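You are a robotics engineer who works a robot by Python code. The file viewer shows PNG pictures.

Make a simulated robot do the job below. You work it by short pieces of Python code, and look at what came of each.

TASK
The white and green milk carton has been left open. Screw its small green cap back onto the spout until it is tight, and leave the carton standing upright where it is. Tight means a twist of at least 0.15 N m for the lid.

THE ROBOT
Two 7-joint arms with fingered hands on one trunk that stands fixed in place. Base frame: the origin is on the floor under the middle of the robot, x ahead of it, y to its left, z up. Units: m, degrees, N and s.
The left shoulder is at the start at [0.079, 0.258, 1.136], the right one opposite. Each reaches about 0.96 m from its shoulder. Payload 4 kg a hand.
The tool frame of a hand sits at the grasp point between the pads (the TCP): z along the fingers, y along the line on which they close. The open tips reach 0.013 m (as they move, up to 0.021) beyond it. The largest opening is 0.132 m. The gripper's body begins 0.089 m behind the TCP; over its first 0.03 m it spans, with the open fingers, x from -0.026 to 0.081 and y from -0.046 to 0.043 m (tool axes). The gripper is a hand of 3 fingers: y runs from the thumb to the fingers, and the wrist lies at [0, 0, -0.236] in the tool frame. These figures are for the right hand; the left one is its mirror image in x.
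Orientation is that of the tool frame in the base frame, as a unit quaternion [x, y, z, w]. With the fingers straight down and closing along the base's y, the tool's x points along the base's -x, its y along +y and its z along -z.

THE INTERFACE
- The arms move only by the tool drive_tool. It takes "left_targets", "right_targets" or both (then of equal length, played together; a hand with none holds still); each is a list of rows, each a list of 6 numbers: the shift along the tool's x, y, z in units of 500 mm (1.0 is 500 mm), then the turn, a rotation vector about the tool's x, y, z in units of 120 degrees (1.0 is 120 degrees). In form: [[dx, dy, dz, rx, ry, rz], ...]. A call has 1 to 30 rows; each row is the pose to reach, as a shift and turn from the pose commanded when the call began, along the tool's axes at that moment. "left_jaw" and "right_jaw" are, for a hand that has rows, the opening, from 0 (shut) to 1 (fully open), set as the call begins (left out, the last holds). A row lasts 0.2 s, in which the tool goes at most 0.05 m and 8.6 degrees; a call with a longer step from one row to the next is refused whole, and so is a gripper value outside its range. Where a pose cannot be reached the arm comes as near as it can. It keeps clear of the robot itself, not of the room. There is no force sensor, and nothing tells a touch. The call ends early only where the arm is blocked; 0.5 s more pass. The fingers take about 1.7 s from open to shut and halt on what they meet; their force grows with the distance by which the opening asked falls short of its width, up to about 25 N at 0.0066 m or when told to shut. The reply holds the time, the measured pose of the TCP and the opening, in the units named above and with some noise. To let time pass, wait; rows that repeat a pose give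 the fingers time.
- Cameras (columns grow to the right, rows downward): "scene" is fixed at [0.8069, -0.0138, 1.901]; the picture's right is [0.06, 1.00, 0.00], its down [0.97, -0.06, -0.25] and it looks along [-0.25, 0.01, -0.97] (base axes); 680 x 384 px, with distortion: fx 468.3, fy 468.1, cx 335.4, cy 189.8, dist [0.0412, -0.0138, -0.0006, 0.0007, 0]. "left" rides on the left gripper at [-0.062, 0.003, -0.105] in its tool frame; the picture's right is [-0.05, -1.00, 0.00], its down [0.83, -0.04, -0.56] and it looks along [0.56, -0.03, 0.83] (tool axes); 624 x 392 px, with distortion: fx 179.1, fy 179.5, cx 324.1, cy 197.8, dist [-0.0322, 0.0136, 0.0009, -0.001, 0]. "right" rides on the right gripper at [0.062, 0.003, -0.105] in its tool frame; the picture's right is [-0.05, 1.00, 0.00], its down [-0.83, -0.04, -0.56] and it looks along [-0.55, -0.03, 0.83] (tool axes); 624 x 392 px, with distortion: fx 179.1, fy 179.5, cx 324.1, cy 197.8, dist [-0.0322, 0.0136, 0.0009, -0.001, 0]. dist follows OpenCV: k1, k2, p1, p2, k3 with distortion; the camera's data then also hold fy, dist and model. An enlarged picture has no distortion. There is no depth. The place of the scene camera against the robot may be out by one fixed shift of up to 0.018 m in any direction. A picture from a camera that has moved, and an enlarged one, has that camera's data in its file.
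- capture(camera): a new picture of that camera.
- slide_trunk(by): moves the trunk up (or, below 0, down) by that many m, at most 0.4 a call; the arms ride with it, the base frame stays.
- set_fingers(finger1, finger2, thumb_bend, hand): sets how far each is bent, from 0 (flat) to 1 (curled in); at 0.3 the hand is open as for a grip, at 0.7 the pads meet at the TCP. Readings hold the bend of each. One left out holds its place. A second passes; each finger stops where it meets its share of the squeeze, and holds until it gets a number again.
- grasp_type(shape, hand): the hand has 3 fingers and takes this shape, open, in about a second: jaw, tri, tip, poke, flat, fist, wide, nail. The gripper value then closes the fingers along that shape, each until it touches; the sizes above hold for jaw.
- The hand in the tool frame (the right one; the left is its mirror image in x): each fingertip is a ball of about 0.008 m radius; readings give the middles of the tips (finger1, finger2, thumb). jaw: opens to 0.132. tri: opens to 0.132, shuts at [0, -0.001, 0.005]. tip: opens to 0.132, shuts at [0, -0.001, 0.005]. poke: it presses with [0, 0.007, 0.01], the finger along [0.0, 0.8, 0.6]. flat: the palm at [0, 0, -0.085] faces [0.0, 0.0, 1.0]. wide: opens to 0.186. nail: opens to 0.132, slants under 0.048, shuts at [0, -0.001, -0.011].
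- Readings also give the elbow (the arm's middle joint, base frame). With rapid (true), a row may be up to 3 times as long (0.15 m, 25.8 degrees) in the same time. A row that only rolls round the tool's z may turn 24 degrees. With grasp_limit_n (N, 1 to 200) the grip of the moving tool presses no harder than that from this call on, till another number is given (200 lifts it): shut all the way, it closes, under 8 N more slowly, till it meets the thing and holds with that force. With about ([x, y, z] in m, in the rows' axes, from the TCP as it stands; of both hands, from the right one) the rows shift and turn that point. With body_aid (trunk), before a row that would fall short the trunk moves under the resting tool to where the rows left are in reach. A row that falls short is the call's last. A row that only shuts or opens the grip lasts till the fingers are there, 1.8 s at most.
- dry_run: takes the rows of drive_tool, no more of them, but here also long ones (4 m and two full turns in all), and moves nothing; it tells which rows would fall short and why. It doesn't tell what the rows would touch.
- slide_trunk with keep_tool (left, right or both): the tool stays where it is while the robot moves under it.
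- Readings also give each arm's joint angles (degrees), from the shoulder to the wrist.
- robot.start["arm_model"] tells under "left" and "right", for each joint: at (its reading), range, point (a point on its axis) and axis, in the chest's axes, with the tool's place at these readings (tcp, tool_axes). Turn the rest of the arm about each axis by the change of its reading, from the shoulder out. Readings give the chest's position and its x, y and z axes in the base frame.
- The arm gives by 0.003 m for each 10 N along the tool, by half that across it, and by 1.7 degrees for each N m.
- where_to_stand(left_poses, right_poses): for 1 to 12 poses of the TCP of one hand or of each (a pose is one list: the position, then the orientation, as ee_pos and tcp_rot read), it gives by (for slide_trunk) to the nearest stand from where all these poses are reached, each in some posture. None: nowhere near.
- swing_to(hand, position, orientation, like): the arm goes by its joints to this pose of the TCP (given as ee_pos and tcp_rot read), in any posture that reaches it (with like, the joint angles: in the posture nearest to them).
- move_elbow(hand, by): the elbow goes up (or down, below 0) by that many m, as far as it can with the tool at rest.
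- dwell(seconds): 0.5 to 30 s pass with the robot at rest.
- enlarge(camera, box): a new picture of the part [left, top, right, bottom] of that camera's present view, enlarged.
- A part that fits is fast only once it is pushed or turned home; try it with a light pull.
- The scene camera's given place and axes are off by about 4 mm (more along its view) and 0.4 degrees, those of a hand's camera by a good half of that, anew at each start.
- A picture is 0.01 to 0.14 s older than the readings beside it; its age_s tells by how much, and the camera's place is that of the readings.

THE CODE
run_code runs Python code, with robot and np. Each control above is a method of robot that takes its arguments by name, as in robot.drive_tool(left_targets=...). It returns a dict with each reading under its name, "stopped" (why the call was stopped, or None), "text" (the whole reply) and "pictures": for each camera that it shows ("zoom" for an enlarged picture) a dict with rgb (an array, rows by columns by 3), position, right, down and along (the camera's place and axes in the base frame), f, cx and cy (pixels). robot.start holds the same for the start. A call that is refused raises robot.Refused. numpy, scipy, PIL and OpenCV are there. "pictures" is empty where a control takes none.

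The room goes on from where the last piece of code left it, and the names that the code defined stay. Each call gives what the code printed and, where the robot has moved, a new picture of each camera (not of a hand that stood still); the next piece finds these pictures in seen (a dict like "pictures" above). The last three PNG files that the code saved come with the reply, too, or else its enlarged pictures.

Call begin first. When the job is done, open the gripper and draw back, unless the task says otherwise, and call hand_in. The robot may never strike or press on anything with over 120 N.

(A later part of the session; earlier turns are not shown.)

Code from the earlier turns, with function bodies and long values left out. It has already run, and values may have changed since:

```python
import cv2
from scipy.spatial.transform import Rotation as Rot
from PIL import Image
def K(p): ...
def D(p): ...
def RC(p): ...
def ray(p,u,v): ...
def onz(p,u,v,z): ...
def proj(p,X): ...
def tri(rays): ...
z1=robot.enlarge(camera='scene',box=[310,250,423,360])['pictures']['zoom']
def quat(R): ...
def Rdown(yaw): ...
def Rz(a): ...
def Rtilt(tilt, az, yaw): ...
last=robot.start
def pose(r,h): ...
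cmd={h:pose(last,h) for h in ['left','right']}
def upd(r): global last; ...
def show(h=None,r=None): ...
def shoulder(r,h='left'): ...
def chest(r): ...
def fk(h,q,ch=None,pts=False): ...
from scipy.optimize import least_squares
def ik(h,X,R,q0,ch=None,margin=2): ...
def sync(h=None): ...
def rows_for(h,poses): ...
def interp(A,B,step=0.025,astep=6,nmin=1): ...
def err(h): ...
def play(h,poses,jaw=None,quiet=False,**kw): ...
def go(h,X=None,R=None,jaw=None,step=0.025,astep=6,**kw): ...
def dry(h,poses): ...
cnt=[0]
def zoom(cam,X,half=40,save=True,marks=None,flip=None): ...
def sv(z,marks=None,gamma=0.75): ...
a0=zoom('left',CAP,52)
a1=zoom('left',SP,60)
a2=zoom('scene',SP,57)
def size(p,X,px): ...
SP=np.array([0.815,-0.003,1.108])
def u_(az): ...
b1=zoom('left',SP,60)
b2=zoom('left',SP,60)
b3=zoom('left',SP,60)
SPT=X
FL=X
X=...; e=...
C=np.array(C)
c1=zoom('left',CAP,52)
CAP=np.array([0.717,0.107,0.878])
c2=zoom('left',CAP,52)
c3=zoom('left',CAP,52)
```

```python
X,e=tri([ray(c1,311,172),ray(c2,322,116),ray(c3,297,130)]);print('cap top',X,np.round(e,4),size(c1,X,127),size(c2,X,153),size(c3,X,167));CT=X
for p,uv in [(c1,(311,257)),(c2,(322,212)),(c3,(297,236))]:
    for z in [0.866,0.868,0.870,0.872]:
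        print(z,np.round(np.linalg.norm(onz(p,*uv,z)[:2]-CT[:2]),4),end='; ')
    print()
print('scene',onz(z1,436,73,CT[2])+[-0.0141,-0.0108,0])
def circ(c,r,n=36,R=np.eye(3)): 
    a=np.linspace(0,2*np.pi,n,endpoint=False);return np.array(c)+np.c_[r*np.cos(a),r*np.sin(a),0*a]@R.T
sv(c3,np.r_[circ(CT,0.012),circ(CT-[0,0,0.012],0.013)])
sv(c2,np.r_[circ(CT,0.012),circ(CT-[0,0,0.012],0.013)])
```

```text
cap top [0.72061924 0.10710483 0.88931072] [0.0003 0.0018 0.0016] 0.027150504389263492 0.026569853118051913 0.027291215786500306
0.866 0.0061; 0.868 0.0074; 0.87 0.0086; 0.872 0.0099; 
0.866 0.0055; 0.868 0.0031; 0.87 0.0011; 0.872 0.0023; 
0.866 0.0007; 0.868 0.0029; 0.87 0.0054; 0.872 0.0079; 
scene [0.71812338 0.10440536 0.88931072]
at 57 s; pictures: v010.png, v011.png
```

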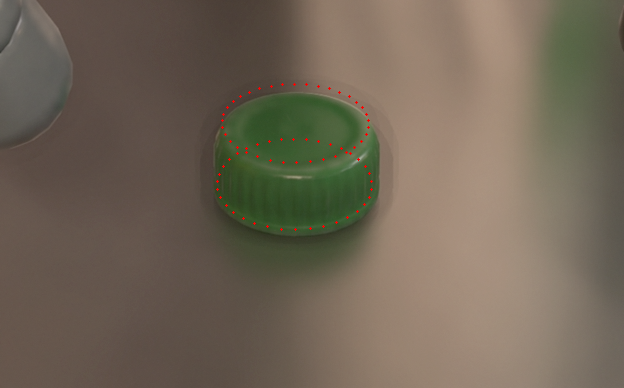

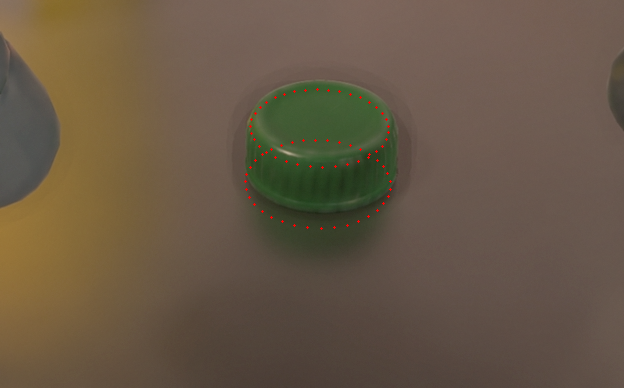

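```python
TT=np.array([-0.0002,-0.0215,0.004]);FT=np.array([-0.012,0.0198,0.005]);M=(TT+FT)/2
def Gtool(t):
    d=(FT-TT)/np.linalg.norm(FT-TT); e=np.cross(d,[0,0,1.]);e/=np.linalg.norm(e); z=np.cross(e,d)
    gz=np.cos(np.radians(t))*z-np.sin(np.radians(t))*e
    return np.array([np.cross(d,gz),d,gz]).T
def pinch(P,az,t=35):
    gx=u_(az);gz=np.array([0,0,-1.]);R=np.array([gx,np.cross(gz,gx),gz]).T@Gtool(t).T
    return np.array(P)-R@M,R
print(pinch([0,0,0],0))
print('shoulder',shoulder(last))
for t in [30,35,40]:
    q=np.array([137.4, 20, -95.8, 50, -70, 80, 114.4])
    for az in [-80,-65,-50,-35,-20,-5,10,25,40]:
        X,R=pinch([0.8074,-0.0008,1.115],az,t)
        qq,ep,er=ik('left',X,R,q)
        print(t,az,np.round(qq),round(ep,1),round(er,1))
```

```text
(array([0.00242692, 0.00096301, 0.00716695]), array([[ 0.79130185,  0.21220196,  0.57342105],
       [ 0.27464671, -0.96126347, -0.02327514],
       [ 0.54626968,  0.17590587, -0.81893013]]))
shoulder [0.11023308 0.2583     1.06363929]
30 -80 [ 130.   -4. -145.   10.   -3.   91.   40.] 14.1 3.6
30 -65 [ 131.   -5. -145.    9.   -6.   88.   54.] 2.1 0.5
30 -50 [129.   4. -93.  24. -64.  83.  79.] 0.0 0.0
30 -35 [131.   6. -96.  33. -69.  78.  99.] 0.0 0.0
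30 -20 [ 134.    5. -100.   36.  -73.   77.  117.] 0.0 0.0
30 -5 [ 136.    2. -103.   34.  -76.   79.  133.] 0.0 0.0
30 10 [ 137.   -4. -106.   28.  -79.   84.  146.] 0.0 0.0
30 25 [ 134.  -16. -109.    9.  -82.   90.  152.] 0.0 0.0
30 40 [ 135.  -20. -145.    4.  -50.   93.  164.] 10.5 2.7
35 -80 [ 129.   -3. -145.   10.    1.   89.   39.] 9.1 2.3
35 -65 [126.   3. -89.  18. -59.  85.  60.] 0.0 0.0
35 -50 [128.  10. -91.  35. -65.  76.  82.] 0.0 0.0
35 -35 [131.  12. -95.  43. -71.  72. 103.] 0.0 0.0
35 -20 [ 135.   10. -100.   45.  -76.   71.  122.] 0.0 0.0
35 -5 [ 137.    6. -104.   44.  -80.   74.  138.] 0.0 0.0
35 10 [ 139.   -0. -107.   38.  -82.   79.  152.] 0.0 0.0
35 25 [ 138.   -9. -110.   25.  -84.   86.  161.] 0.0 0.0
35 40 [ 135.  -21. -141.    6.  -58.   92.  165.] 5.9 1.5
40 -80 [ 128.   -1. -145.   11.    6.   88.   37.] 4.2 1.1
40 -65 [124.  10. -86.  30. -59.  79.  63.] 0.0 0.0
40 -50 [127.  15. -90.  44. -66.  70.  85.] 0.0 0.0
40 -35 [131.  17. -95.  51. -73.  66. 106.] 0.0 0.0
40 -20 [ 135.   14. -100.   53.  -79.   66.  126.] 0.0 0.0
40 -5 [ 138.   10. -104.   52.  -84.   69.  144.] 0.0 0.0
40 10 [ 140.    3. -108.   45.  -86.   76.  157.] 0.0 0.0
40 25 [ 140.   -6. -111.   33.  -87.   83.  167.] 0.0 0.0
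40 40 [ 128.  -21.  -44.   10. -162.   97.  166.] 0.6 0.1
at 57 s; pictures: none, as the robot has not moved
```

```python
OFF=np.array([-0.0141,-0.0108,0])
print('mug handle',onz(z1,612,33,0.95)+OFF)
def meas(h,n=3):
    Xs=[];Rs=[]
    for i in range(n):
        r=robot.capture(camera='scene') if False else upd(robot.dwell(seconds=0.5))
        X,R=pose(r,h);Xs.append(X);Rs.append(R)
    return np.mean(Xs,0),Rot.from_matrix(Rs).mean().as_matrix()
def tipsw(h='left',r=None):
    r=r or last;X,R=pose(r,h);return X+np.array(r[h+'_fingertips'])@R.T
def fine(h,X,R,it=2,tol=0.0005):
    # drive so that the measured pose equals X,R
    for i in range(it):
        Xm,Rm=meas(h,2); d=X-Xm; dr=Rot.from_matrix(R@Rm.T)
        if np.linalg.norm(d)<tol and dr.magnitude()<np.radians(0.4): break
        go(h,cmd[h][0]+np.clip(d,-0.004,0.004),dr.as_matrix()@cmd[h][1],quiet=True)
    Xm,Rm=meas(h,2);print('fine err',np.round((Xm-X)*1000,1),np.round(np.degrees(Rot.from_matrix(Rm@R.T).as_rotvec()),2))
AZ0=0
PG=np.array([0.720,0.1068,0.886])
go('left',*pinch(PG+[0,0,0.03],AZ0),jaw=0.31)
fine('left',*pinch(PG+[0,0,0.03],AZ0))
show('left');print(tipsw())
d1=zoom('left',PG+[0,0,0.015],70,marks=np.r_[tipsw(),circ(CT,0.012)])
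d2=zoom('scene',PG-OFF,57,marks=np.r_[tipsw(),circ(CT,0.012)]-OFF)
```

```text
mug handle [0.70572461 0.19955033 0.95      ]
left at [0.7213, 0.1076, 0.9217] err [-1.1 -0.2 -1.5] [0.23 0.33 0.19] w 0.0409 q [142.3, 29.7, -123.7, 92.3, -90.9, 55.3, 168.7]
fine err [0.2 1.  1.7] [ 0.22 -0.09 -0.39]
left [0.7226, 0.1088, 0.9249] [0.945, 0.125, 0.297, 0.052] w 0.0409 bend [0.58, 0.58, 0.58] 
   tips [[-0.0115, 0.0277, 0.0052], [0.0118, 0.0285, 0.0057], [0.0002, -0.0284, 0.0044]] 
   q [142.3, 30.0, -123.7, 92.3, -91.2, 54.9, 168.1] elbow [0.3722, 0.4035, 1.226]
t 63.7 stopped None
[[0.72216806 0.07891743 0.91911853]
 [0.74107893 0.08436179 0.93162924]
 [0.71945177 0.13610613 0.9165081 ]]
at 64 s; pictures: scene, left, v012.png, v013.png
```

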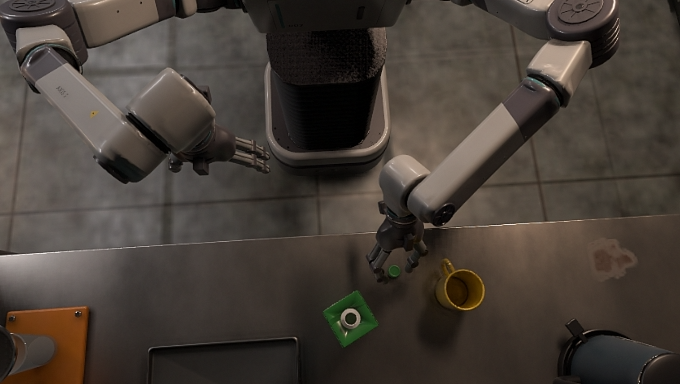

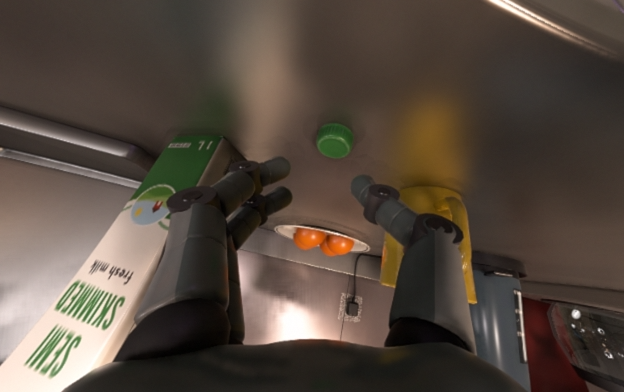

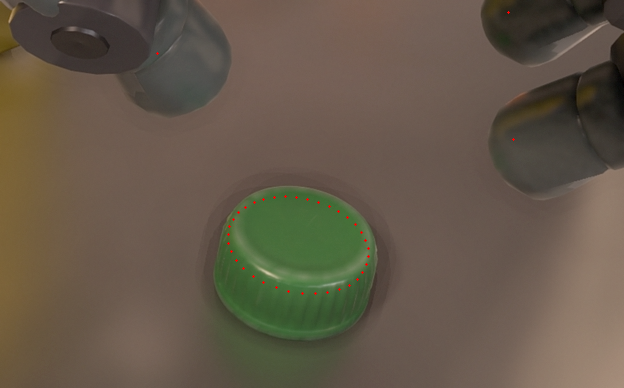

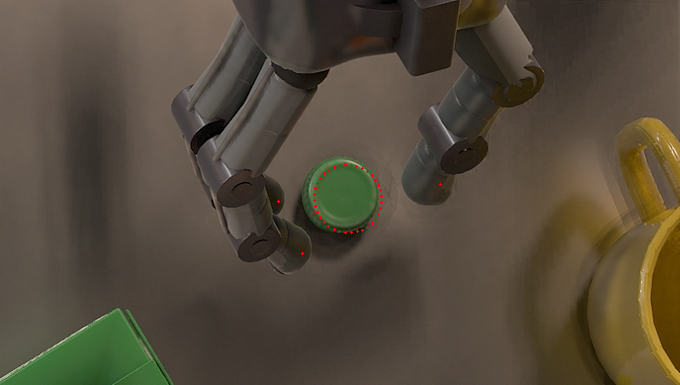

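```python
def avgpose(h,n=8):
    Xs=[];Rs=[];Ts=[]
    for i in range(n):
        r=upd(robot.dwell(seconds=0.5));X,R=pose(r,h);Xs.append(X);Rs.append(R);Ts.append(r[h+'_fingertips'])
    Rm=Rot.from_matrix(Rs).mean()
    return np.mean(Xs,0),Rm.as_matrix(),np.mean(Ts,0),np.std(Xs,0),np.degrees((Rot.from_matrix(Rs)*Rm.inv()).as_rotvec().std(0)),np.std(Ts,0)
o=avgpose('left');print(o)
for i in range(4):
    r=robot.capture(camera='left');p=r['pictures']['left'];print(p['position'],p['along'],[k for k in r.keys()][:6])
def sv(z,marks=None,gamma=0.7,balls=None):
    im=(255*(z['rgb']/255.)**gamma).astype(np.uint8).copy()
    if marks is not None:
        for u,v in proj(z,marks): cv2.circle(im,(int(round(u)),int(round(v))),1,(255,0,0),-1)
    if balls is not None:
        for b in balls:
            u,v=proj(z,b)[0];rr=0.008*z['f']/np.dot(b-z['position'],z['along'])
            cv2.circle(im,(int(round(u)),int(round(v))),int(round(rr)),(255,255,0),1);cv2.circle(im,(int(round(u)),int(round(v))),2,(255,255,0),-1)
    cnt[0]+=1; Image.fromarray(im).save(f'v{cnt[0]:03d}.png')
tw=o[0]+o[2]@o[1].T
d1=zoom('left',PG+[0,0,0.022],75,save=False);sv(d1,circ(CT,0.012),balls=tw)
```

```text
(array([0.7226, 0.1088, 0.9248]), array([[ 0.79224121,  0.20545178,  0.57458109],
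       [ 0.26725479, -0.96332597, -0.02404051],
       [ 0.54856972,  0.17260543, -0.81809451]]), array([[-0.0115,  0.0277,  0.0052],
       [ 0.0118,  0.0285,  0.0057],
       [ 0.0002, -0.0284,  0.0044]]), array([0.00000000e+00, 0.00000000e+00, 1.11022302e-16]), array([0.00000000e+00, 7.06225008e-31, 0.00000000e+00]), array([[1.73472348e-18, 0.00000000e+00, 0.00000000e+00],
       [1.73472348e-18, 0.00000000e+00, 0.00000000e+00],
       [2.71050543e-20, 3.46944695e-18, 0.00000000e+00]]))
[0.6148 0.09   0.9761] [ 0.9107  0.1572 -0.382 ] ['stopped', 'text', 'taken', 'pictures']
[0.6148 0.09   0.9761] [ 0.9107  0.1572 -0.382 ] ['stopped', 'text', 'taken', 'pictures']
[0.6148 0.09   0.9761] [ 0.9107  0.1572 -0.382 ] ['stopped', 'text', 'taken', 'pictures']
[0.6148 0.09   0.9761] [ 0.9107  0.1572 -0.382 ] ['stopped', 'text', 'taken', 'pictures']
at 68 s; pictures: scene, v014.png
```

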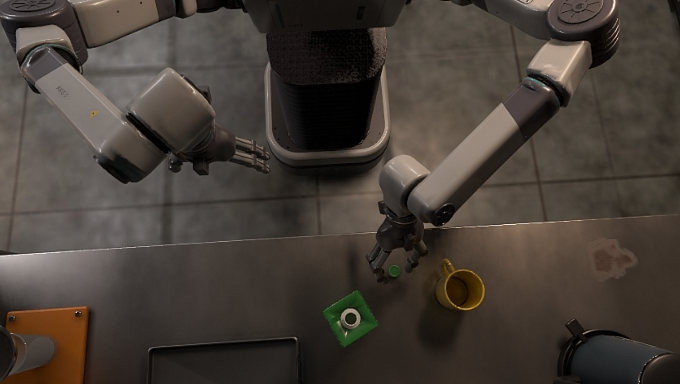

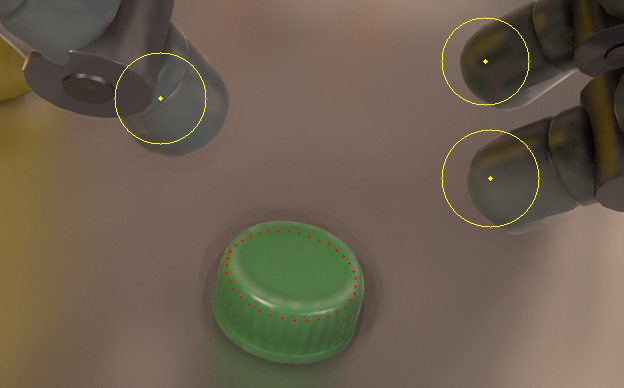

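```python
# nominal camera axes in tool frame (left)
CAMT={'left':None,'right':None}
def camtool(h):
    p=robot.start['pictures'][h];X,R=pose(robot.start,h)
    return R.T@(np.array(p['position'])-X),R.T@RC(p)
for h in CAMT: CAMT[h]=camtool(h)
def toolR_of(p,h):
    Rc=RC(p);Rc2=Rc@np.diag([-1,-1,1.])
    # flipped pictures are marked by 'down' pointing down while the camera is underneath
    return (Rc2 if p.get('flipped',True) else Rc)@CAMT[h][1].T
CAL={'left':np.zeros(6),'scene':np.zeros(6),'right':np.zeros(6)}
def corr(p,cam,c=None,extra=None):
    c=CAL[cam] if c is None else c
    if extra is not None: c=c+extra
    Rc=RC(p)  # errors expressed in the (possibly flipped) picture's axes
    Rn=Rc@Rot.from_rotvec(np.radians(c[3:])).as_matrix()
    return dict(p,position=np.array(p['position'])+Rc@c[:3]/1000,right=Rn[:,0],down=Rn[:,1],along=Rn[:,2])
pts0={'sp':SPT,'fl':FL,'c0':C[0],'c1':C[1],'c2':C[2],'c3':C[3],'cap':CT}
views={'a1':(a1,{'sp':(387,146),'fl':(385,193),'c0':(584,198),'c1':(443,283),'c2':(173,198)}),
'b1':(b1,{'sp':(347,180),'fl':(345,229),'c0':(462,164),'c1':(552,320),'c2':(175,326),'c3':(188,166)}),
'b2':(b2,{'sp':(294.5,176),'fl':(293,224),'c0':(505,302),'c1':(129,330),'c2':(129,168),'c3':(408,157)}),
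'b3':(b3,{'sp':(311,200),'fl':(310.5,235),'c0':(496,226),'c2':(117,247),'c3':(298,111)}),
'a0':(a0,{'cap':(342,155)}),'c1':(c1,{'cap':(311,172)}),'c2':(c2,{'cap':(322,116)}),'c3':(c3,{'cap':(297,130)}),'d1':(d1,{'cap':(292,265)})}
sviews=[(a2,{'sp':(338,196),'fl':(337,193),'c0':(172,154),'c1':(380,26),'c2':(503,231),'c3':(295,364)}),(d2,{'cap':(342,193)})]
names=list(pts0);vn=list(views)
def resid(x):
    cl=x[:6];cs=x[6:12];P={n:pts0[n]+x[12+3*i:15+3*i]/1000 for i,n in enumerate(names)};E=x[12+3*len(names):].reshape(-1,6)
    r=[cl[:3]/2.5,cl[3:]/0.25,cs[:3]/12,cs[3:]/0.4,(E[:,:3]/0.7).ravel(),(E[:,3:]/0.12).ravel()]
    for i,v in enumerate(vn):
        p=corr(views[v][0],'left',cl,E[i])
        for n,uv in views[v][1].items(): r.append((proj(p,P[n])[0]-uv)/(2 if n in('sp','fl','cap') else 4))
    p=corr(d1,'left',cl)
    r.append(((proj(p,tw)-np.array([(518,184),(505,65),(178,106)]))/5).ravel())
    for z,ob in sviews:
        p=corr(z,'scene',cs)
        for n,uv in ob.items(): r.append((proj(p,P[n])[0]-uv)/(1.5 if n in('sp','fl','cap') else 4))
    r.append(((proj(corr(d2,'scene',cs),tw)-np.array([(266,200),(291,254),(428,184)]))/3.5).ravel())
    return np.concatenate(r)
s=least_squares(resid,np.zeros(12+3*len(names)+6*len(vn)))
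print(s.cost,np.round(s.x[:12],2));CAL['left']=s.x[:6];CAL['scene']=s.x[6:12]
cov=np.linalg.inv(s.jac.T@s.jac);sd=np.sqrt(np.diag(cov))
PT={n:pts0[n]+s.x[12+3*i:15+3*i]/1000 for i,n in enumerate(names)}
for i,n in enumerate(names): print(n,np.round(PT[n],4),np.round(sd[12+3*i:15+3*i],1))
print(np.round(s.x[12+3*len(names):].reshape(-1,6),2))
CT=PT['cap']
sv(corr(d1,'left'),np.r_[circ(CT,0.012),circ(CT-[0,0,0.012],0.0135)],balls=tw)
sv(corr(d2,'scene'),circ(CT,0.012),balls=tw)
```

```text
13.745150635678524 [ -3.72  -1.08   0.18  -0.08   0.14  -0.06 -11.97  -8.95  -0.46   0.25
   0.29   0.08]
sp [0.809  0.0024 1.1137] [0.7 0.7 0.8]
fl [0.8086 0.0025 1.103 ] [0.7 0.7 0.9]
c0 [ 0.7953 -0.0419  1.1023] [0.9 0.9 1. ]
c1 [0.7649 0.0169 1.1021] [0.8 0.8 0.9]
c2 [0.822  0.0468 1.1025] [0.9 0.8 1. ]
c3 [ 0.8532 -0.0121  1.102 ] [1.1 0.9 1.2]
cap [0.72   0.1103 0.891 ] [0.7 0.5 0.9]
[[ 0.51 -0.06 -0.11  0.    0.05  0.  ]
 [-0.09  0.67 -0.06 -0.05 -0.02 -0.01]
 [-0.49 -0.29 -0.01  0.03 -0.04  0.02]
 [-0.05 -0.36  0.03  0.04 -0.    0.  ]
 [ 0.5   0.19 -0.12 -0.05  0.1  -0.04]
 [-0.17  0.21 -0.06 -0.03 -0.02  0.  ]
 [-0.2   0.35 -0.01 -0.03 -0.02  0.  ]
 [ 0.39 -0.63  0.08  0.06  0.03 -0.  ]
 [ 0.2   0.14 -0.03 -0.01  0.01 -0.  ]]
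at 68 s; pictures: v015.png, v016.png
```

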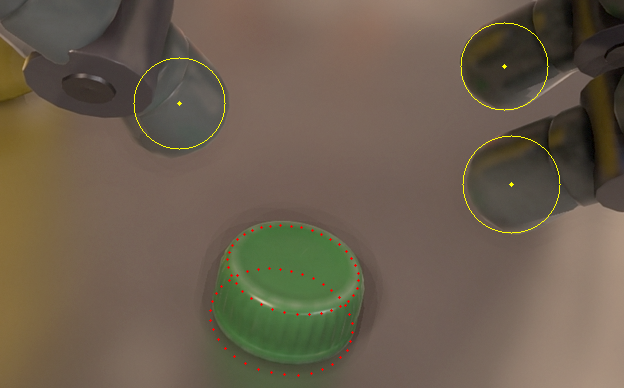

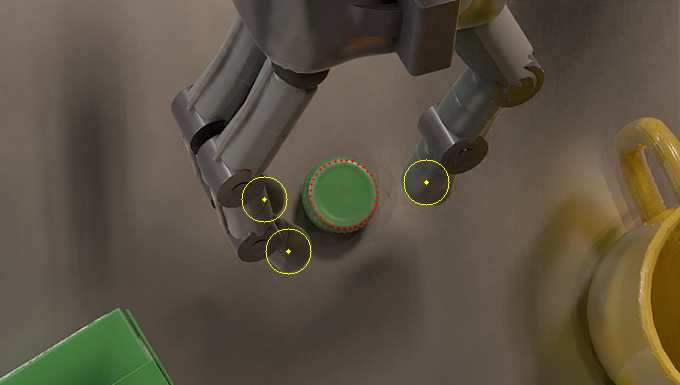

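```python
def pm(r=None):
    X,R=pose(r or last,'left');return X+R@M
def look(X,half=70,scene=True,marks=None):
    tw=tipsw()
    z=corr(zoom('left',X,half,save=False,flip=True),'left');sv(z,marks,balls=tw)
    s=None
    if scene:
        s=corr(zoom('scene',np.array(X)-OFF,57,save=False),'scene');sv(s,marks,balls=tw)
    return z,s
PG=np.array([0.720,0.1103,0.8885])
go('left',*pinch(PG+[0,0,0.02],AZ0),jaw=0.29)
go('left',*pinch(PG+[0,0,0.006],AZ0),step=0.005)
print(pm(),tipsw())
e1,e1s=look(PG,marks=np.r_[circ(CT,0.012)])
```

```text
left at [0.7194, 0.1109, 0.9155] err [-3.  -0.4 -0.2] [0.23 0.54 0.07] w 0.0383 q [141.9, 30.0, -124.0, 92.7, -91.6, 54.9, 169.0]
left at [0.7205, 0.1104, 0.9006] err [-1.9 -0.9 -1.1] [0.24 0.43 0.08] w 0.0384 q [140.8, 29.9, -124.5, 93.0, -93.1, 53.9, 170.2]
[0.71802082 0.10946422 0.89344735] [[0.71952622 0.08084482 0.89405226]
 [0.7387098  0.08758826 0.90735852]
 [0.71622879 0.1376923  0.8921681 ]]
at 69 s; pictures: scene, left, v017.png, v018.png
```

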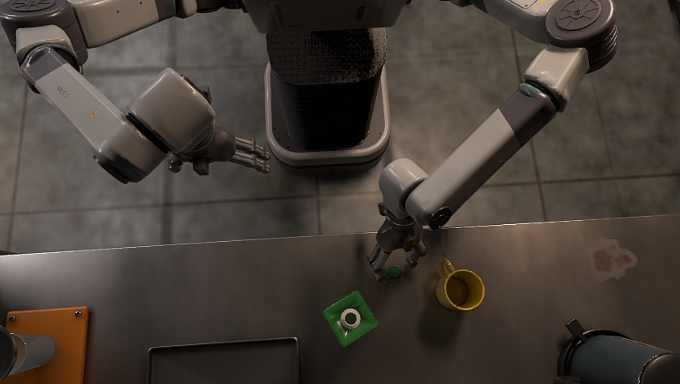

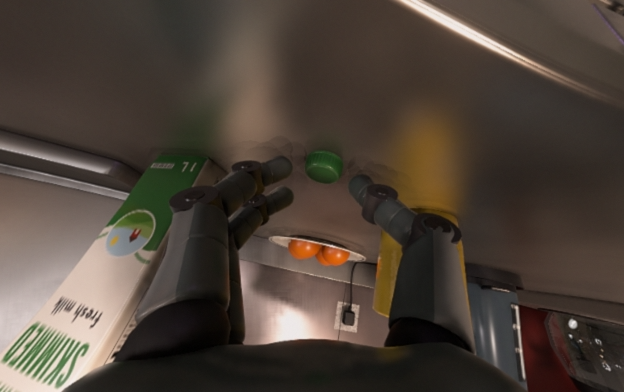

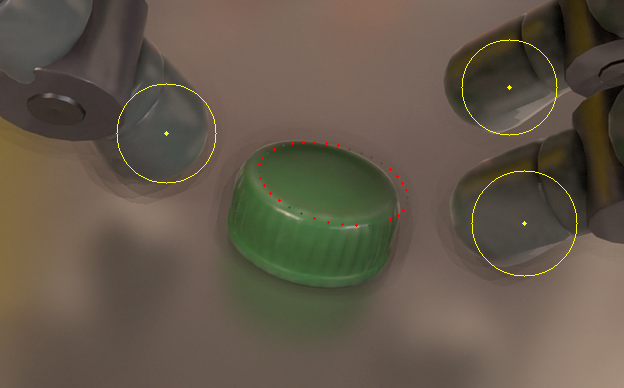

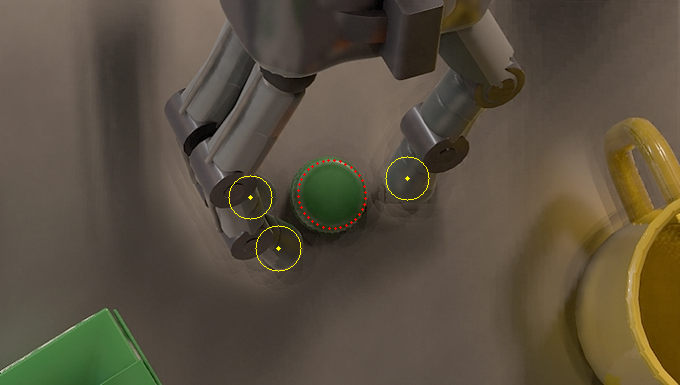

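```python
X,R=pose(last,'left')
p=robot.capture(camera='left')['pictures']['left']
print(R.T@(np.array(p['position'])-X),CAMT['left'][0]); print(np.degrees(Rot.from_matrix((R@CAMT['left'][1]).T@RC(p)).as_rotvec()))
Xo,Ro=o[0],o[1];print(Ro.T@(np.array(d1['position'])-Xo))
upd(robot.dwell(seconds=0.5));show('left')
X,R=pose(last,'left');print(R.T@(np.array(p['position'])-X))
e1,e1s=look(PG,marks=np.r_[circ(CT,0.012)],scene=False)
```

```text
[-0.06193944  0.00129719 -0.1042407 ] [-0.06279155  0.00097421 -0.10532579]
[-0.05179963  0.17003462 -0.07288066]
[-0.06228637  0.00481748 -0.10345613]
left [0.7204, 0.1104, 0.9008] [0.946, 0.129, 0.292, 0.051] w 0.0384 bend [0.59, 0.59, 0.59] 
   tips [[-0.0124, 0.0271, 0.0054], [0.0119, 0.027, 0.0052], [-0.0005, -0.0286, 0.004]] 
   q [140.8, 29.9, -124.5, 93.0, -93.0, 53.9, 170.2] elbow [0.373, 0.4054, 1.2192]
t 69.8 stopped None
[-0.06219274  0.00141194 -0.10388359]
at 70 s; pictures: scene, v019.png
```

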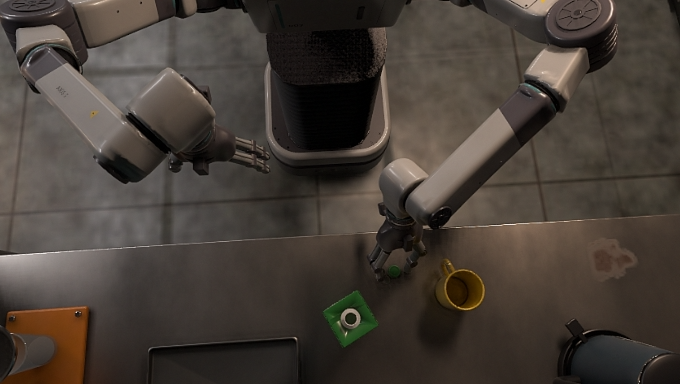

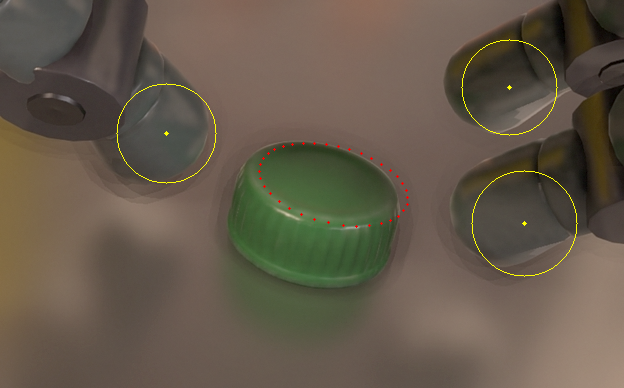

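```python
def nudge(h,d,**kw): return go(h,cmd[h][0]+np.array(d)/1000.,**kw)
def look(X,half=70,scene=True,marks=None,balls=False):
    tw=tipsw() if balls else None
    z=zoom('left',X,half,save=False,flip=True);sv(z,marks,balls=tw)
    s=None
    if scene:
        s=corr(zoom('scene',np.array(X)-OFF,57,save=False),'scene');sv(s,marks,balls=tw)
    return z,s
def lfix(box=[252,128,392,216],cam='left',flip=True):
    z=robot.enlarge(camera=cam,box=box)['pictures']['zoom']
    if flip:
        h,w=z['rgb'].shape[:2]
        z=dict(z,rgb=np.ascontiguousarray(z['rgb'][::-1,::-1]),right=-np.array(z['right']),down=-np.array(z['down']),cx=w-1-z['cx'],cy=h-1-z['cy'])
    sv(z);return z
def sfix(box):
    z=corr(robot.enlarge(camera='scene',box=box)['pictures']['zoom'],'scene');sv(z);return z
nudge('left',[1.5,0.7,-4.5],step=0.002)
print(pm(),tipsw())
f1=lfix();f1s=sfix([337,239,451,303])
```

```text
left at [0.7212, 0.1122, 0.8983] err [-2.7  0.2  1.1] [0.48 0.35 0.15] w 0.0389 q [140.5, 29.8, -124.6, 92.7, -93.3, 53.9, 170.2]
[0.71873184 0.11129    0.89114021] [[0.72027289 0.08267031 0.89163156]
 [0.73942956 0.08938425 0.90499138]
 [0.71758901 0.13814058 0.89132095]]
at 71 s; pictures: scene, v020.png, v021.png
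```

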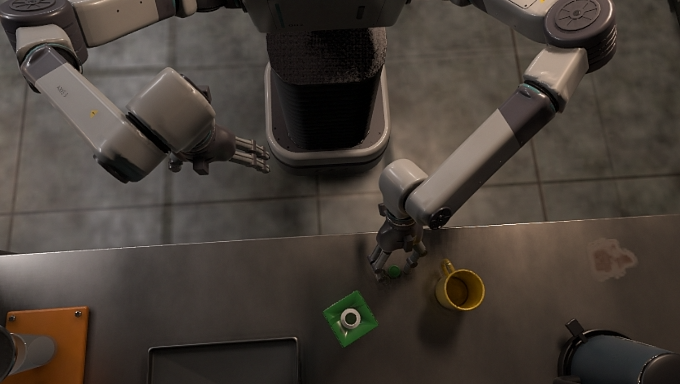

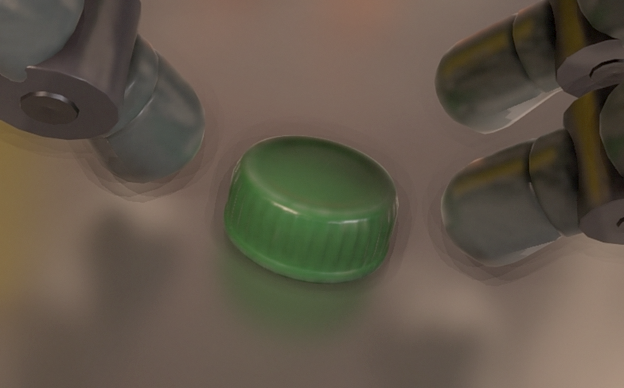

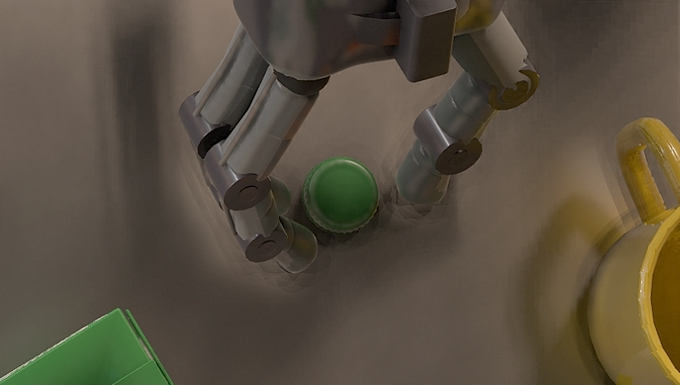

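```python
def capmask(z):
    im=z['rgb'].astype(float);r,g,b=im[...,0],im[...,1],im[...,2]
    m=((g>1.45*r)&(g>1.45*b)&(g>20)).astype(np.uint8)
    m=cv2.morphologyEx(m,cv2.MORPH_CLOSE,np.ones((7,7)))
    n,l,st,ce=cv2.connectedComponentsWithStats(m);i=1+np.argmax(st[1:,4]);return st[i],np.round(ce[i],1)
print(capmask(e1),e1['cx'],e1['cy'],e1['f']);print(capmask(f1),f1['cx'],f1['cy'],f1['f'])
nudge('left',[0,0,-2],step=0.002)
print(pm(),tipsw())
f2=lfix();print(capmask(f2))
```

```text
(array([  229,   150,   161,   136, 12894], dtype=int32), array([306.6, 228.8])) 311.1 78.60000000000002 784.3
(array([  225,   146,   162,   135, 12502], dtype=int32), array([303.3, 225.9])) 302.2 78.60000000000002 784.3
left at [0.7211, 0.1119, 0.8986] err [-2.8 -0.1  3.4] [0.23 0.18 0.21] w 0.0389 q [140.4, 29.9, -124.5, 92.8, -93.5, 53.7, 170.4]
[0.7186536  0.11095721 0.89143699] [[0.72022367 0.08234153 0.89205334]
 [0.73933433 0.08913225 0.90544023]
 [0.71763538 0.13787314 0.89051035]]
(array([  222,   145,   166,   137, 12479], dtype=int32), array([300.8, 226.4]))
at 71 s; pictures: scene, v022.png
```

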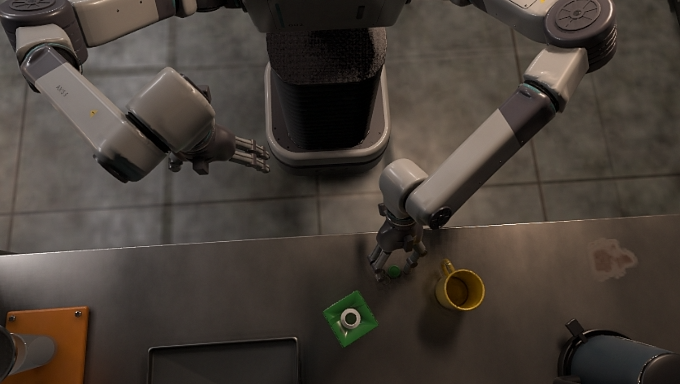

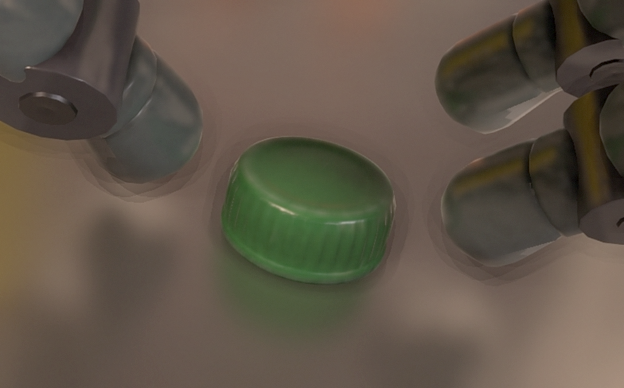

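```python
def lraw(box=[252,128,392,216],cam='left',flip=True):
    z=robot.enlarge(camera=cam,box=box)['pictures']['zoom']
    if flip:
        h,w=z['rgb'].shape[:2]
        z=dict(z,rgb=np.ascontiguousarray(z['rgb'][::-1,::-1]),right=-np.array(z['right']),down=-np.array(z['down']),cx=w-1-z['cx'],cy=h-1-z['cy'])
    return z
def shift(a,b,box):
    l,t,r,bt=box
    A=cv2.GaussianBlur(cv2.cvtColor(a['rgb'],cv2.COLOR_RGB2GRAY).astype(np.float32),(0,0),1.2);B=cv2.GaussianBlur(cv2.cvtColor(b['rgb'],cv2.COLOR_RGB2GRAY).astype(np.float32),(0,0),1.2)
    m=cv2.matchTemplate(B,A[t:bt,l:r],cv2.TM_CCOEFF_NORMED);_,mx,_,loc=cv2.minMaxLoc(m);return loc[0]-l,loc[1]-t,round(mx,2)
def rep(z):
    print('cmdz',round((cmd['left'][0]+cmd['left'][1]@M)[2],4),'pm',np.round(pm(),4),'fk',np.round(fk('left',last['left_joint angles'])[0],4),'cam',z['position'],'cap',shift(f2,z,(225,130,395,285)),'thumbknuckle',shift(f2,z,(12,70,115,140)),'f1',shift(f2,z,(520,135,610,235)),last['left_bend'])
rep(f2)
nudge('left',[0,0,14],step=0.004,quiet=True);g0=lraw();rep(g0);sv(g0)
for i in range(5):
    nudge('left',[0,0,-2],quiet=True);g=lraw();rep(g)
sv(g)
```

```text
cmdz 0.888 pm [0.7187 0.111  0.8914] fk [0.7163 0.111  0.9037] cam [0.6139 0.0942 0.9518] cap (0, 0, 1.0) thumbknuckle (0, 0, 1.0) f1 (0, 0, 1.0) [0.59, 0.59, 0.58]
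cmdz 0.902 pm [0.7186 0.1116 0.9004] fk [0.7151 0.1112 0.9131] cam [0.6136 0.0944 0.9611] cap (-10, 47, 0.81) thumbknuckle (-7, 0, 0.98) f1 (-1, -1, 0.97) [0.59, 0.59, 0.58]
cmdz 0.9 pm [0.718  0.1115 0.9002] fk [0.7159 0.1116 0.9118] cam [0.6135 0.0932 0.9609] cap (-11, 41, 0.84) thumbknuckle (-4, 0, 0.98) f1 (-1, -1, 0.97) [0.59, 0.59, 0.58]
cmdz 0.898 pm [0.717  0.1117 0.8985] fk [0.715  0.1108 0.9103] cam [0.6129 0.0931 0.9579] cap (-9, 29, 0.91) thumbknuckle (-3, 1, 0.98) f1 (0, 0, 0.98) [0.59, 0.59, 0.58]
cmdz 0.896 pm [0.7181 0.1108 0.895 ] fk [0.7155 0.1109 0.907 ] cam [0.612  0.0934 0.9558] cap (-7, 16, 0.96) thumbknuckle (-3, 1, 0.99) f1 (0, 0, 0.99) [0.59, 0.59, 0.58]
cmdz 0.894 pm [0.7187 0.1107 0.8937] fk [0.7156 0.1109 0.9052] cam [0.6131 0.0934 0.9527] cap (-4, 6, 0.99) thumbknuckle (-3, 1, 0.99) f1 (0, 0, 0.99) [0.59, 0.59, 0.58]
cmdz 0.892 pm [0.7189 0.1105 0.8932] fk [0.7158 0.1107 0.9047] cam [0.6137 0.0942 0.9525] cap (-4, 4, 0.99) thumbknuckle (-3, 1, 0.99) f1 (0, 0, 1.0) [0.59, 0.59, 0.58]
at 76 s; pictures: scene, v023.png, v024.png
```

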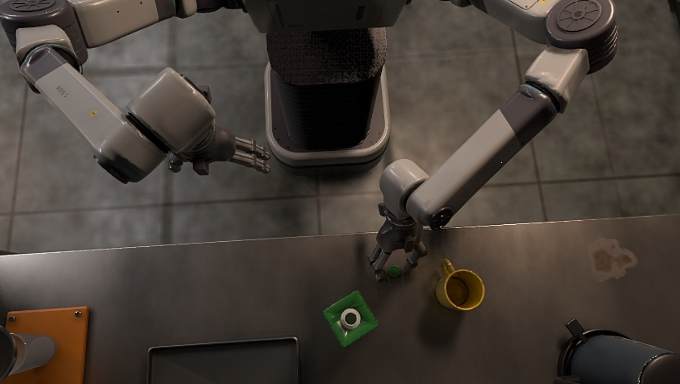

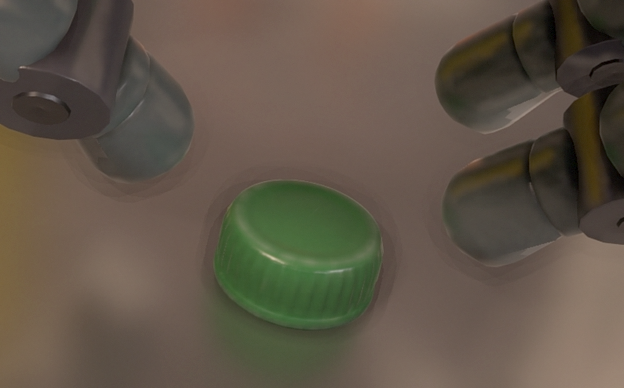

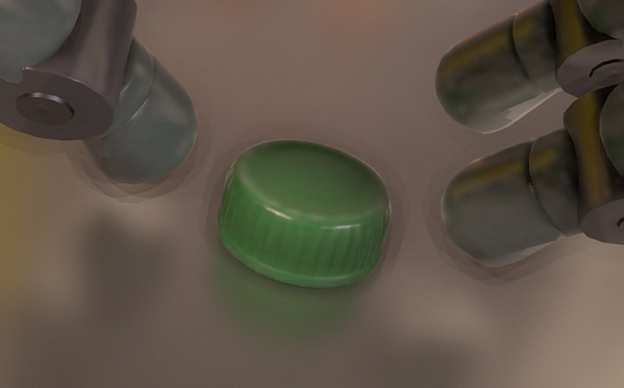

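```python
def camfrom(z,X,R,h='left',flip=True,dm=None):
    # picture data with camera pose derived from a tool pose
    pt=np.array([-0.062 if h=='left' else 0.062,0.003,-0.105])+(MOUNT[h] if dm is None else dm)
    Rc=R@CAMR[h]@(np.diag([-1,-1,1.]) if flip else np.eye(3))
    return dict(z,position=X+R@pt,right=Rc[:,0],down=Rc[:,1],along=Rc[:,2])
CAMR={h:CAMT[h][1] for h in CAMT};print(CAMR)
MOUNT={'left':np.array([0.0,-0.002,0]),'right':np.zeros(3)}
X,R=pose(last,'left')
gz=camfrom(g,X,R);tw=tipsw();print(tw)
# cap position from its picture: top centre and width
o_,d_=ray(gz,310,180)
for s_ in [0.116,0.12,0.124,0.128]:
    P=o_+d_*s_;print(s_,np.round(P,4),size(gz,P-[0,0,0.005],172),'bottom z',[ (round(zz,4),round(float(np.linalg.norm(onz(gz,297,287,zz)[:2]-P[:2])),4)) for zz in P[2]-np.array([0.010,0.011,0.012,0.013])])
P=o_+d_*0.124
sv(gz,np.r_[circ(P,0.012),circ(P-[0,0,0.011],0.0137)],balls=tw)
s=sfix([367,255,424,287])
```

```text
{'left': array([[-4.87022012e-02,  8.31392677e-01,  5.53591582e-01],
       [-9.98799402e-01, -4.04384073e-02, -2.70912084e-02],
       [-1.99402201e-04, -5.54238407e-01,  8.32408792e-01]]), 'right': array([[-0.05400236, -0.83008277, -0.55512905],
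       [ 0.99849882, -0.04409139, -0.03126453],
       [ 0.00148099, -0.55601406,  0.83112528]])}
[[0.72050549 0.0819103  0.89389849]
 [0.73966711 0.08876966 0.9071771 ]
 [0.71747203 0.13820835 0.89288009]]
0.116 [0.7123 0.1089 0.8953] 0.025657706937714662 bottom z [(np.float64(0.8853), 0.012), (np.float64(0.8843), 0.0107), (np.float64(0.8833), 0.0095), (np.float64(0.8823), 0.0082)]
0.12 [0.7157 0.1094 0.8933] 0.02652768409755357 bottom z [(np.float64(0.8833), 0.0129), (np.float64(0.8823), 0.0116), (np.float64(0.8813), 0.0103), (np.float64(0.8803), 0.009)]
0.124 [0.7192 0.1098 0.8913] 0.02739766125739247 bottom z [(np.float64(0.8813), 0.0137), (np.float64(0.8803), 0.0125), (np.float64(0.8793), 0.0112), (np.float64(0.8783), 0.0099)]
0.128 [0.7226 0.1103 0.8893] 0.02826763841723136 bottom z [(np.float64(0.8793), 0.0146), (np.float64(0.8783), 0.0133), (np.float64(0.8773), 0.012), (np.float64(0.8763), 0.0108)]
at 76 s; pictures: v025.png, v026.png
```

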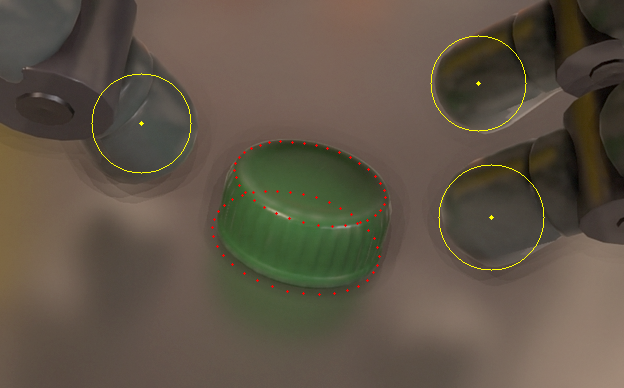

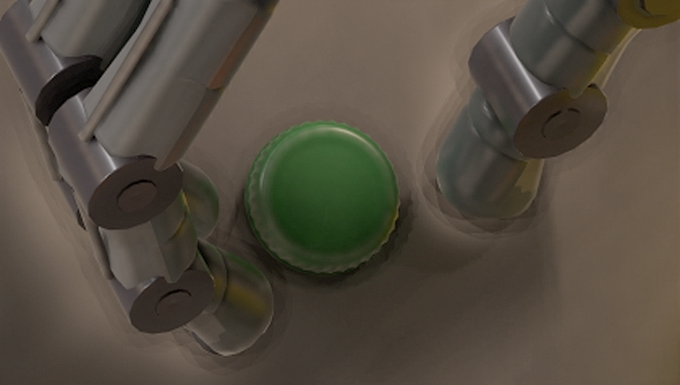

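```python
nudge('left',[0,0,40],step=0.01,quiet=True)
TP=np.array([0.672,0.085,0.92])
go('left',TP+[0,0,0.02],Rdown(180),jaw=1.0)
def camz():
    p=robot.capture(camera='left')['pictures']['left'];X,R=pose(last,'left')
    return (np.array(p['position'])-R@np.array([-0.062,0.003,-0.105]))[2]
def touch(z0,zmin,label,step=0.002):
    go('left',np.r_[cmd['left'][0][:2],z0],step=0.008,quiet=True)
    out=[];n=0
    while cmd['left'][0][2]>zmin:
        nudge('left',[0,0,-step*1000],quiet=True)
        zc=cmd['left'][0][2];zm=(last['left_ee_pos'][2]+camz())/2
        out.append((round(zc*1000,1),round(zm*1000,1)))
        if zm-zc>0.0022: n+=1
        if n>=2 or zm-zc>0.004: break
    print(label,out,'tips',last['left_fingertips'])
touch(0.904,0.885,'open')
nudge('left',[0,0,18],step=0.008,quiet=True)
go('left',jaw=0.25,quiet=True)
touch(0.908,0.885,'jaw .25')
lfix([230,110,410,223])
nudge('left',[0,0,18],step=0.008,quiet=True)
```

```text
left at [0.6696, 0.0857, 0.9387] err [-2.4  0.7 -1.3] [-0.11  0.23  0.11] w 0.132 q [133.5, 21.9, -115.6, 69.6, -62.0, 85.2, 131.1]
open [(np.float64(902.0), np.float64(901.6)), (np.float64(900.0), np.float64(899.0)), (np.float64(898.0), np.float64(897.1)), (np.float64(896.0), np.float64(895.3)), (np.float64(894.0), np.float64(892.7)), (np.float64(892.0), np.float64(891.6)), (np.float64(890.0), np.float64(890.3)), (np.float64(888.0), np.float64(890.2)), (np.float64(886.0), np.float64(890.1))] tips [[-0.0124, 0.0738, 0.0053], [0.0126, 0.0739, 0.0048], [0.0009, -0.0755, 0.0044]]
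jaw .25 [(np.float64(906.0), np.float64(906.1)), (np.float64(904.0), np.float64(903.6)), (np.float64(902.0), np.float64(900.1)), (np.float64(900.0), np.float64(898.3)), (np.float64(898.0), np.float64(896.0)), (np.float64(896.0), np.float64(893.6)), (np.float64(894.0), np.float64(895.6)), (np.float64(892.0), np.float64(895.2)), (np.float64(890.0), np.float64(895.5))] tips [[-0.0121, 0.0238, 0.0049], [0.0112, 0.0238, 0.0048], [0.0001, -0.0265, 0.004]]
at 98 s; pictures: scene, left, v027.png
```

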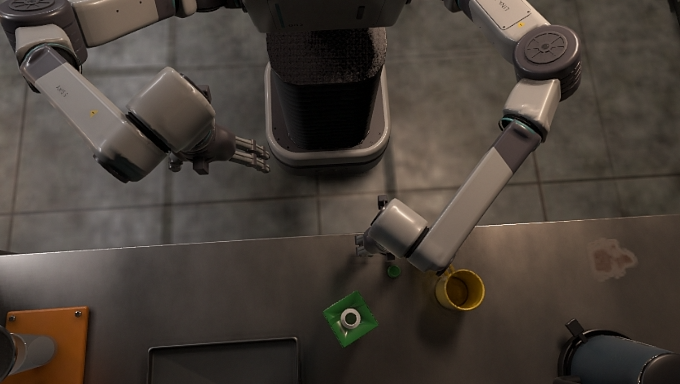

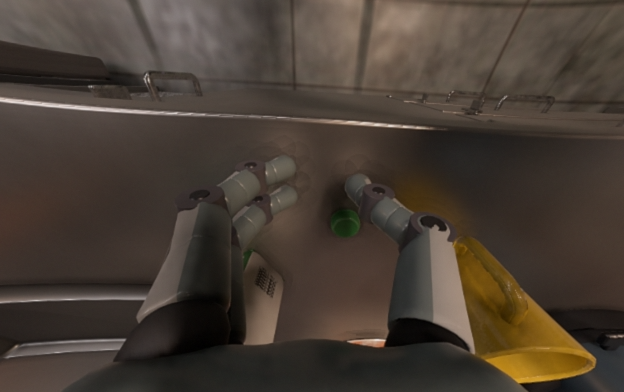

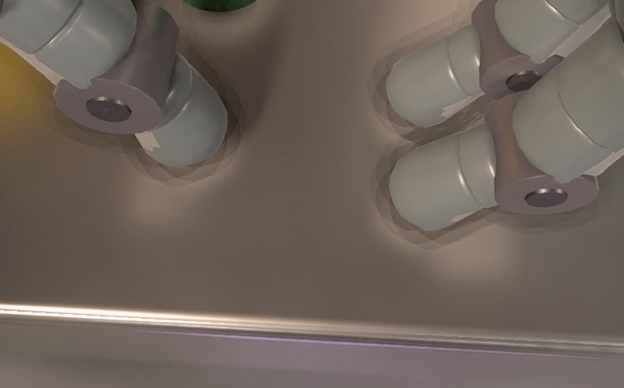

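```python
go('left',[0.69,0.10,0.945],quiet=True)
PG=np.array([0.7228,0.1112,0.8940])
go('left',*pinch(PG+[0,0,0.03],AZ0),jaw=0.28)
go('left',*pinch(PG+[0,0,0.008],AZ0),step=0.006)
go('left',*pinch(PG,AZ0),step=0.003)
print(pm())
h1=lfix();print(shift(f2,h1,(225,130,395,285)));h1s=sfix([367,255,424,287])
```

```text
left at [0.7229, 0.1131, 0.93] err [-2.3  0.9 -1.2] [-0.36  0.58  0.  ] w 0.0351 q [142.0, 30.9, -123.1, 91.8, -90.3, 55.4, 166.7]
left at [0.7228, 0.1142, 0.908] err [-2.4  2.  -1.2] [-0.17  0.47 -0.17] w 0.0351 q [140.4, 30.7, -123.8, 92.5, -92.4, 53.9, 168.6]
left at [0.7231, 0.113, 0.9009] err [-2.1  0.8 -0.3] [-0.17  0.47 -0.17] w 0.035 q [139.7, 30.4, -124.0, 92.4, -93.2, 53.5, 169.3]
[0.72061124 0.11202322 0.89375616]
(-3, 14, 0.92)
at 103 s; pictures: scene, left, v028.png, v029.png
```

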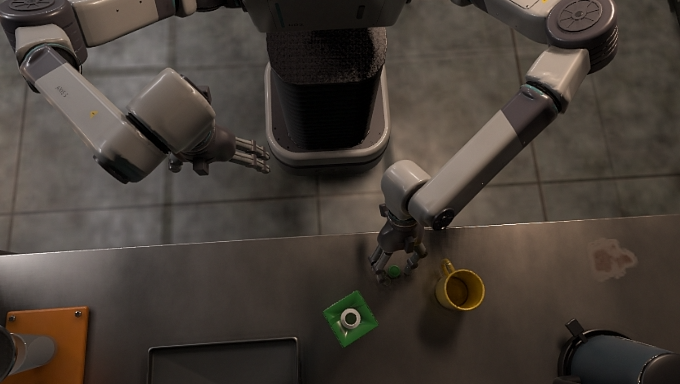

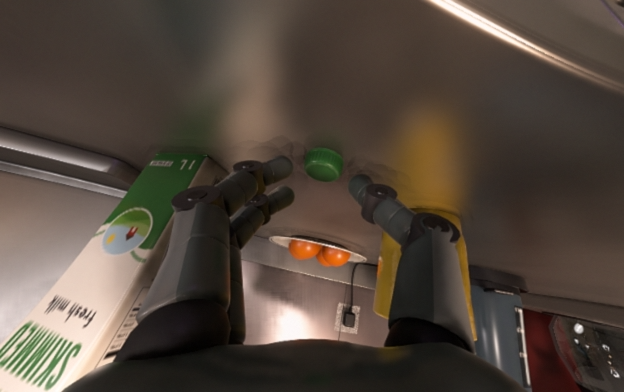

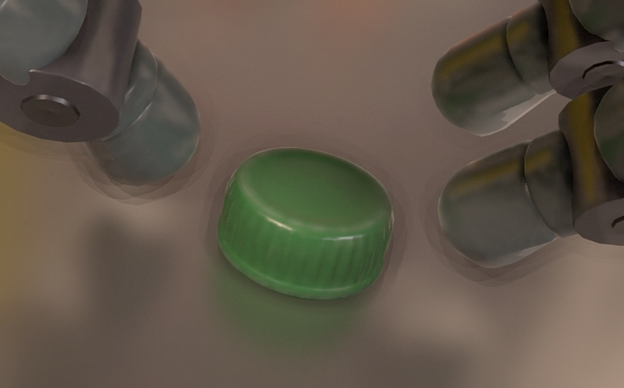

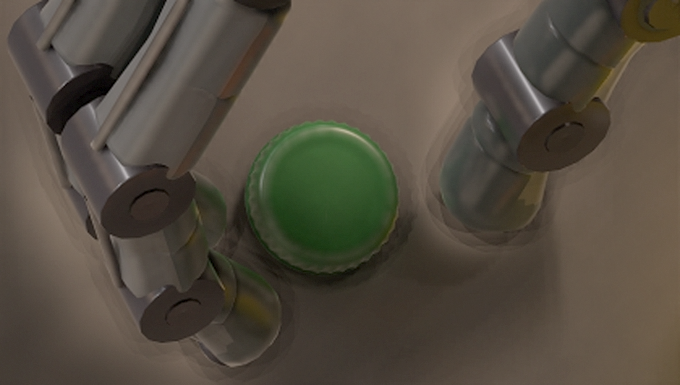

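```python
nudge('left',[-0.6,-1.2,-1.0])
go('left',jaw=0.15,grasp_limit_n=6)
upd(robot.dwell(seconds=0.7));show('left')
h2=lfix();h2s=sfix([367,255,424,287])
```

```text
left at [0.7221, 0.1116, 0.9] err [-2.5  0.6 -0.2] [-0.24  0.45 -0.32] w 0.0373 q [139.7, 30.2, -124.0, 92.5, -93.3, 53.5, 169.6]
left at [0.7216, 0.1107, 0.8982] err [-3.  -0.3 -2. ] [-0.25  0.59 -0.34] w 0.0218 q [139.7, 30.3, -124.1, 92.6, -93.3, 53.5, 169.6]
left [0.7217, 0.1107, 0.8986] [0.947, 0.127, 0.291, 0.055] w 0.0235 bend [0.63, 0.66, 0.62] 
   tips [[-0.0118, 0.019, 0.0053], [0.0115, 0.0152, 0.0035], [-0.0002, -0.0189, 0.0044]] 
   q [139.7, 30.3, -124.0, 92.6, -93.3, 53.4, 169.6] elbow [0.375, 0.4071, 1.2169]
t 105.4 stopped None
at 105 s; pictures: scene, left, v030.png, v031.png
```

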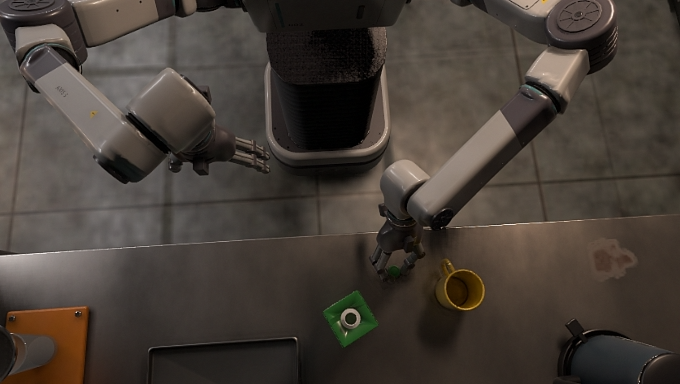

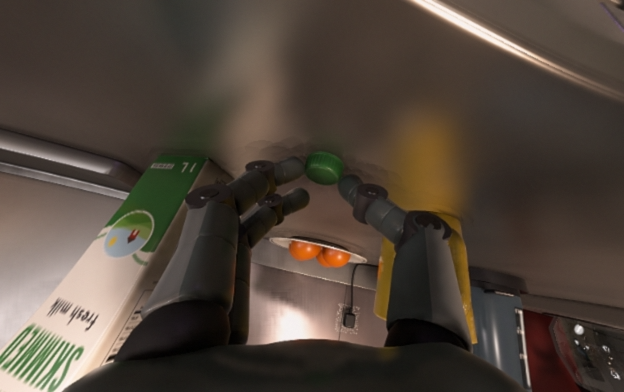

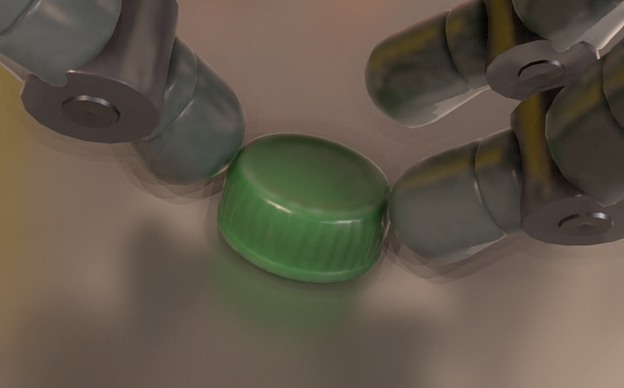

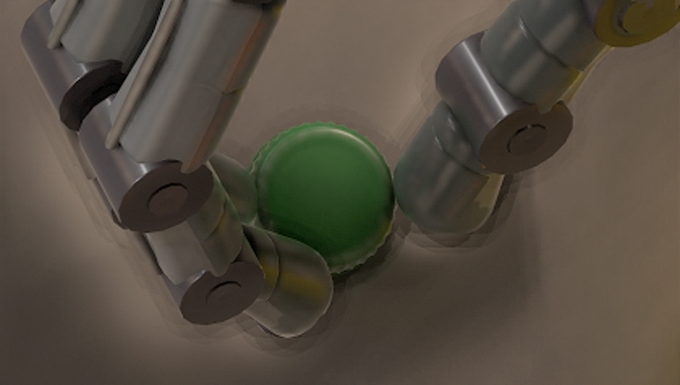

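```python
nudge('left',[0,0,7],step=0.002)
upd(robot.dwell(seconds=1));show('left')
h3=lfix();print(shift(h2,h3,(225,130,395,285)));h3s=sfix([367,255,424,287])
```

```text
left at [0.7225, 0.1109, 0.9073] err [-2.1 -0.1  0.1] [-0.27  0.14  0.29] w 0.0234 q [143.0, 29.7, -125.8, 93.2, -91.4, 53.1, 169.9]
left [0.722, 0.1106, 0.9069] [0.945, 0.132, 0.295, 0.054] w 0.0234 bend [0.63, 0.66, 0.62] 
   tips [[-0.0118, 0.019, 0.0053], [0.0115, 0.0152, 0.0035], [-0.0002, -0.0189, 0.0044]] 
   q [142.9, 29.6, -125.8, 93.1, -91.4, 53.1, 170.0] elbow [0.3721, 0.4047, 1.2233]
t 107.8 stopped None
(-1, 1, 0.94)
at 108 s; pictures: scene, left, v032.png, v033.png
```

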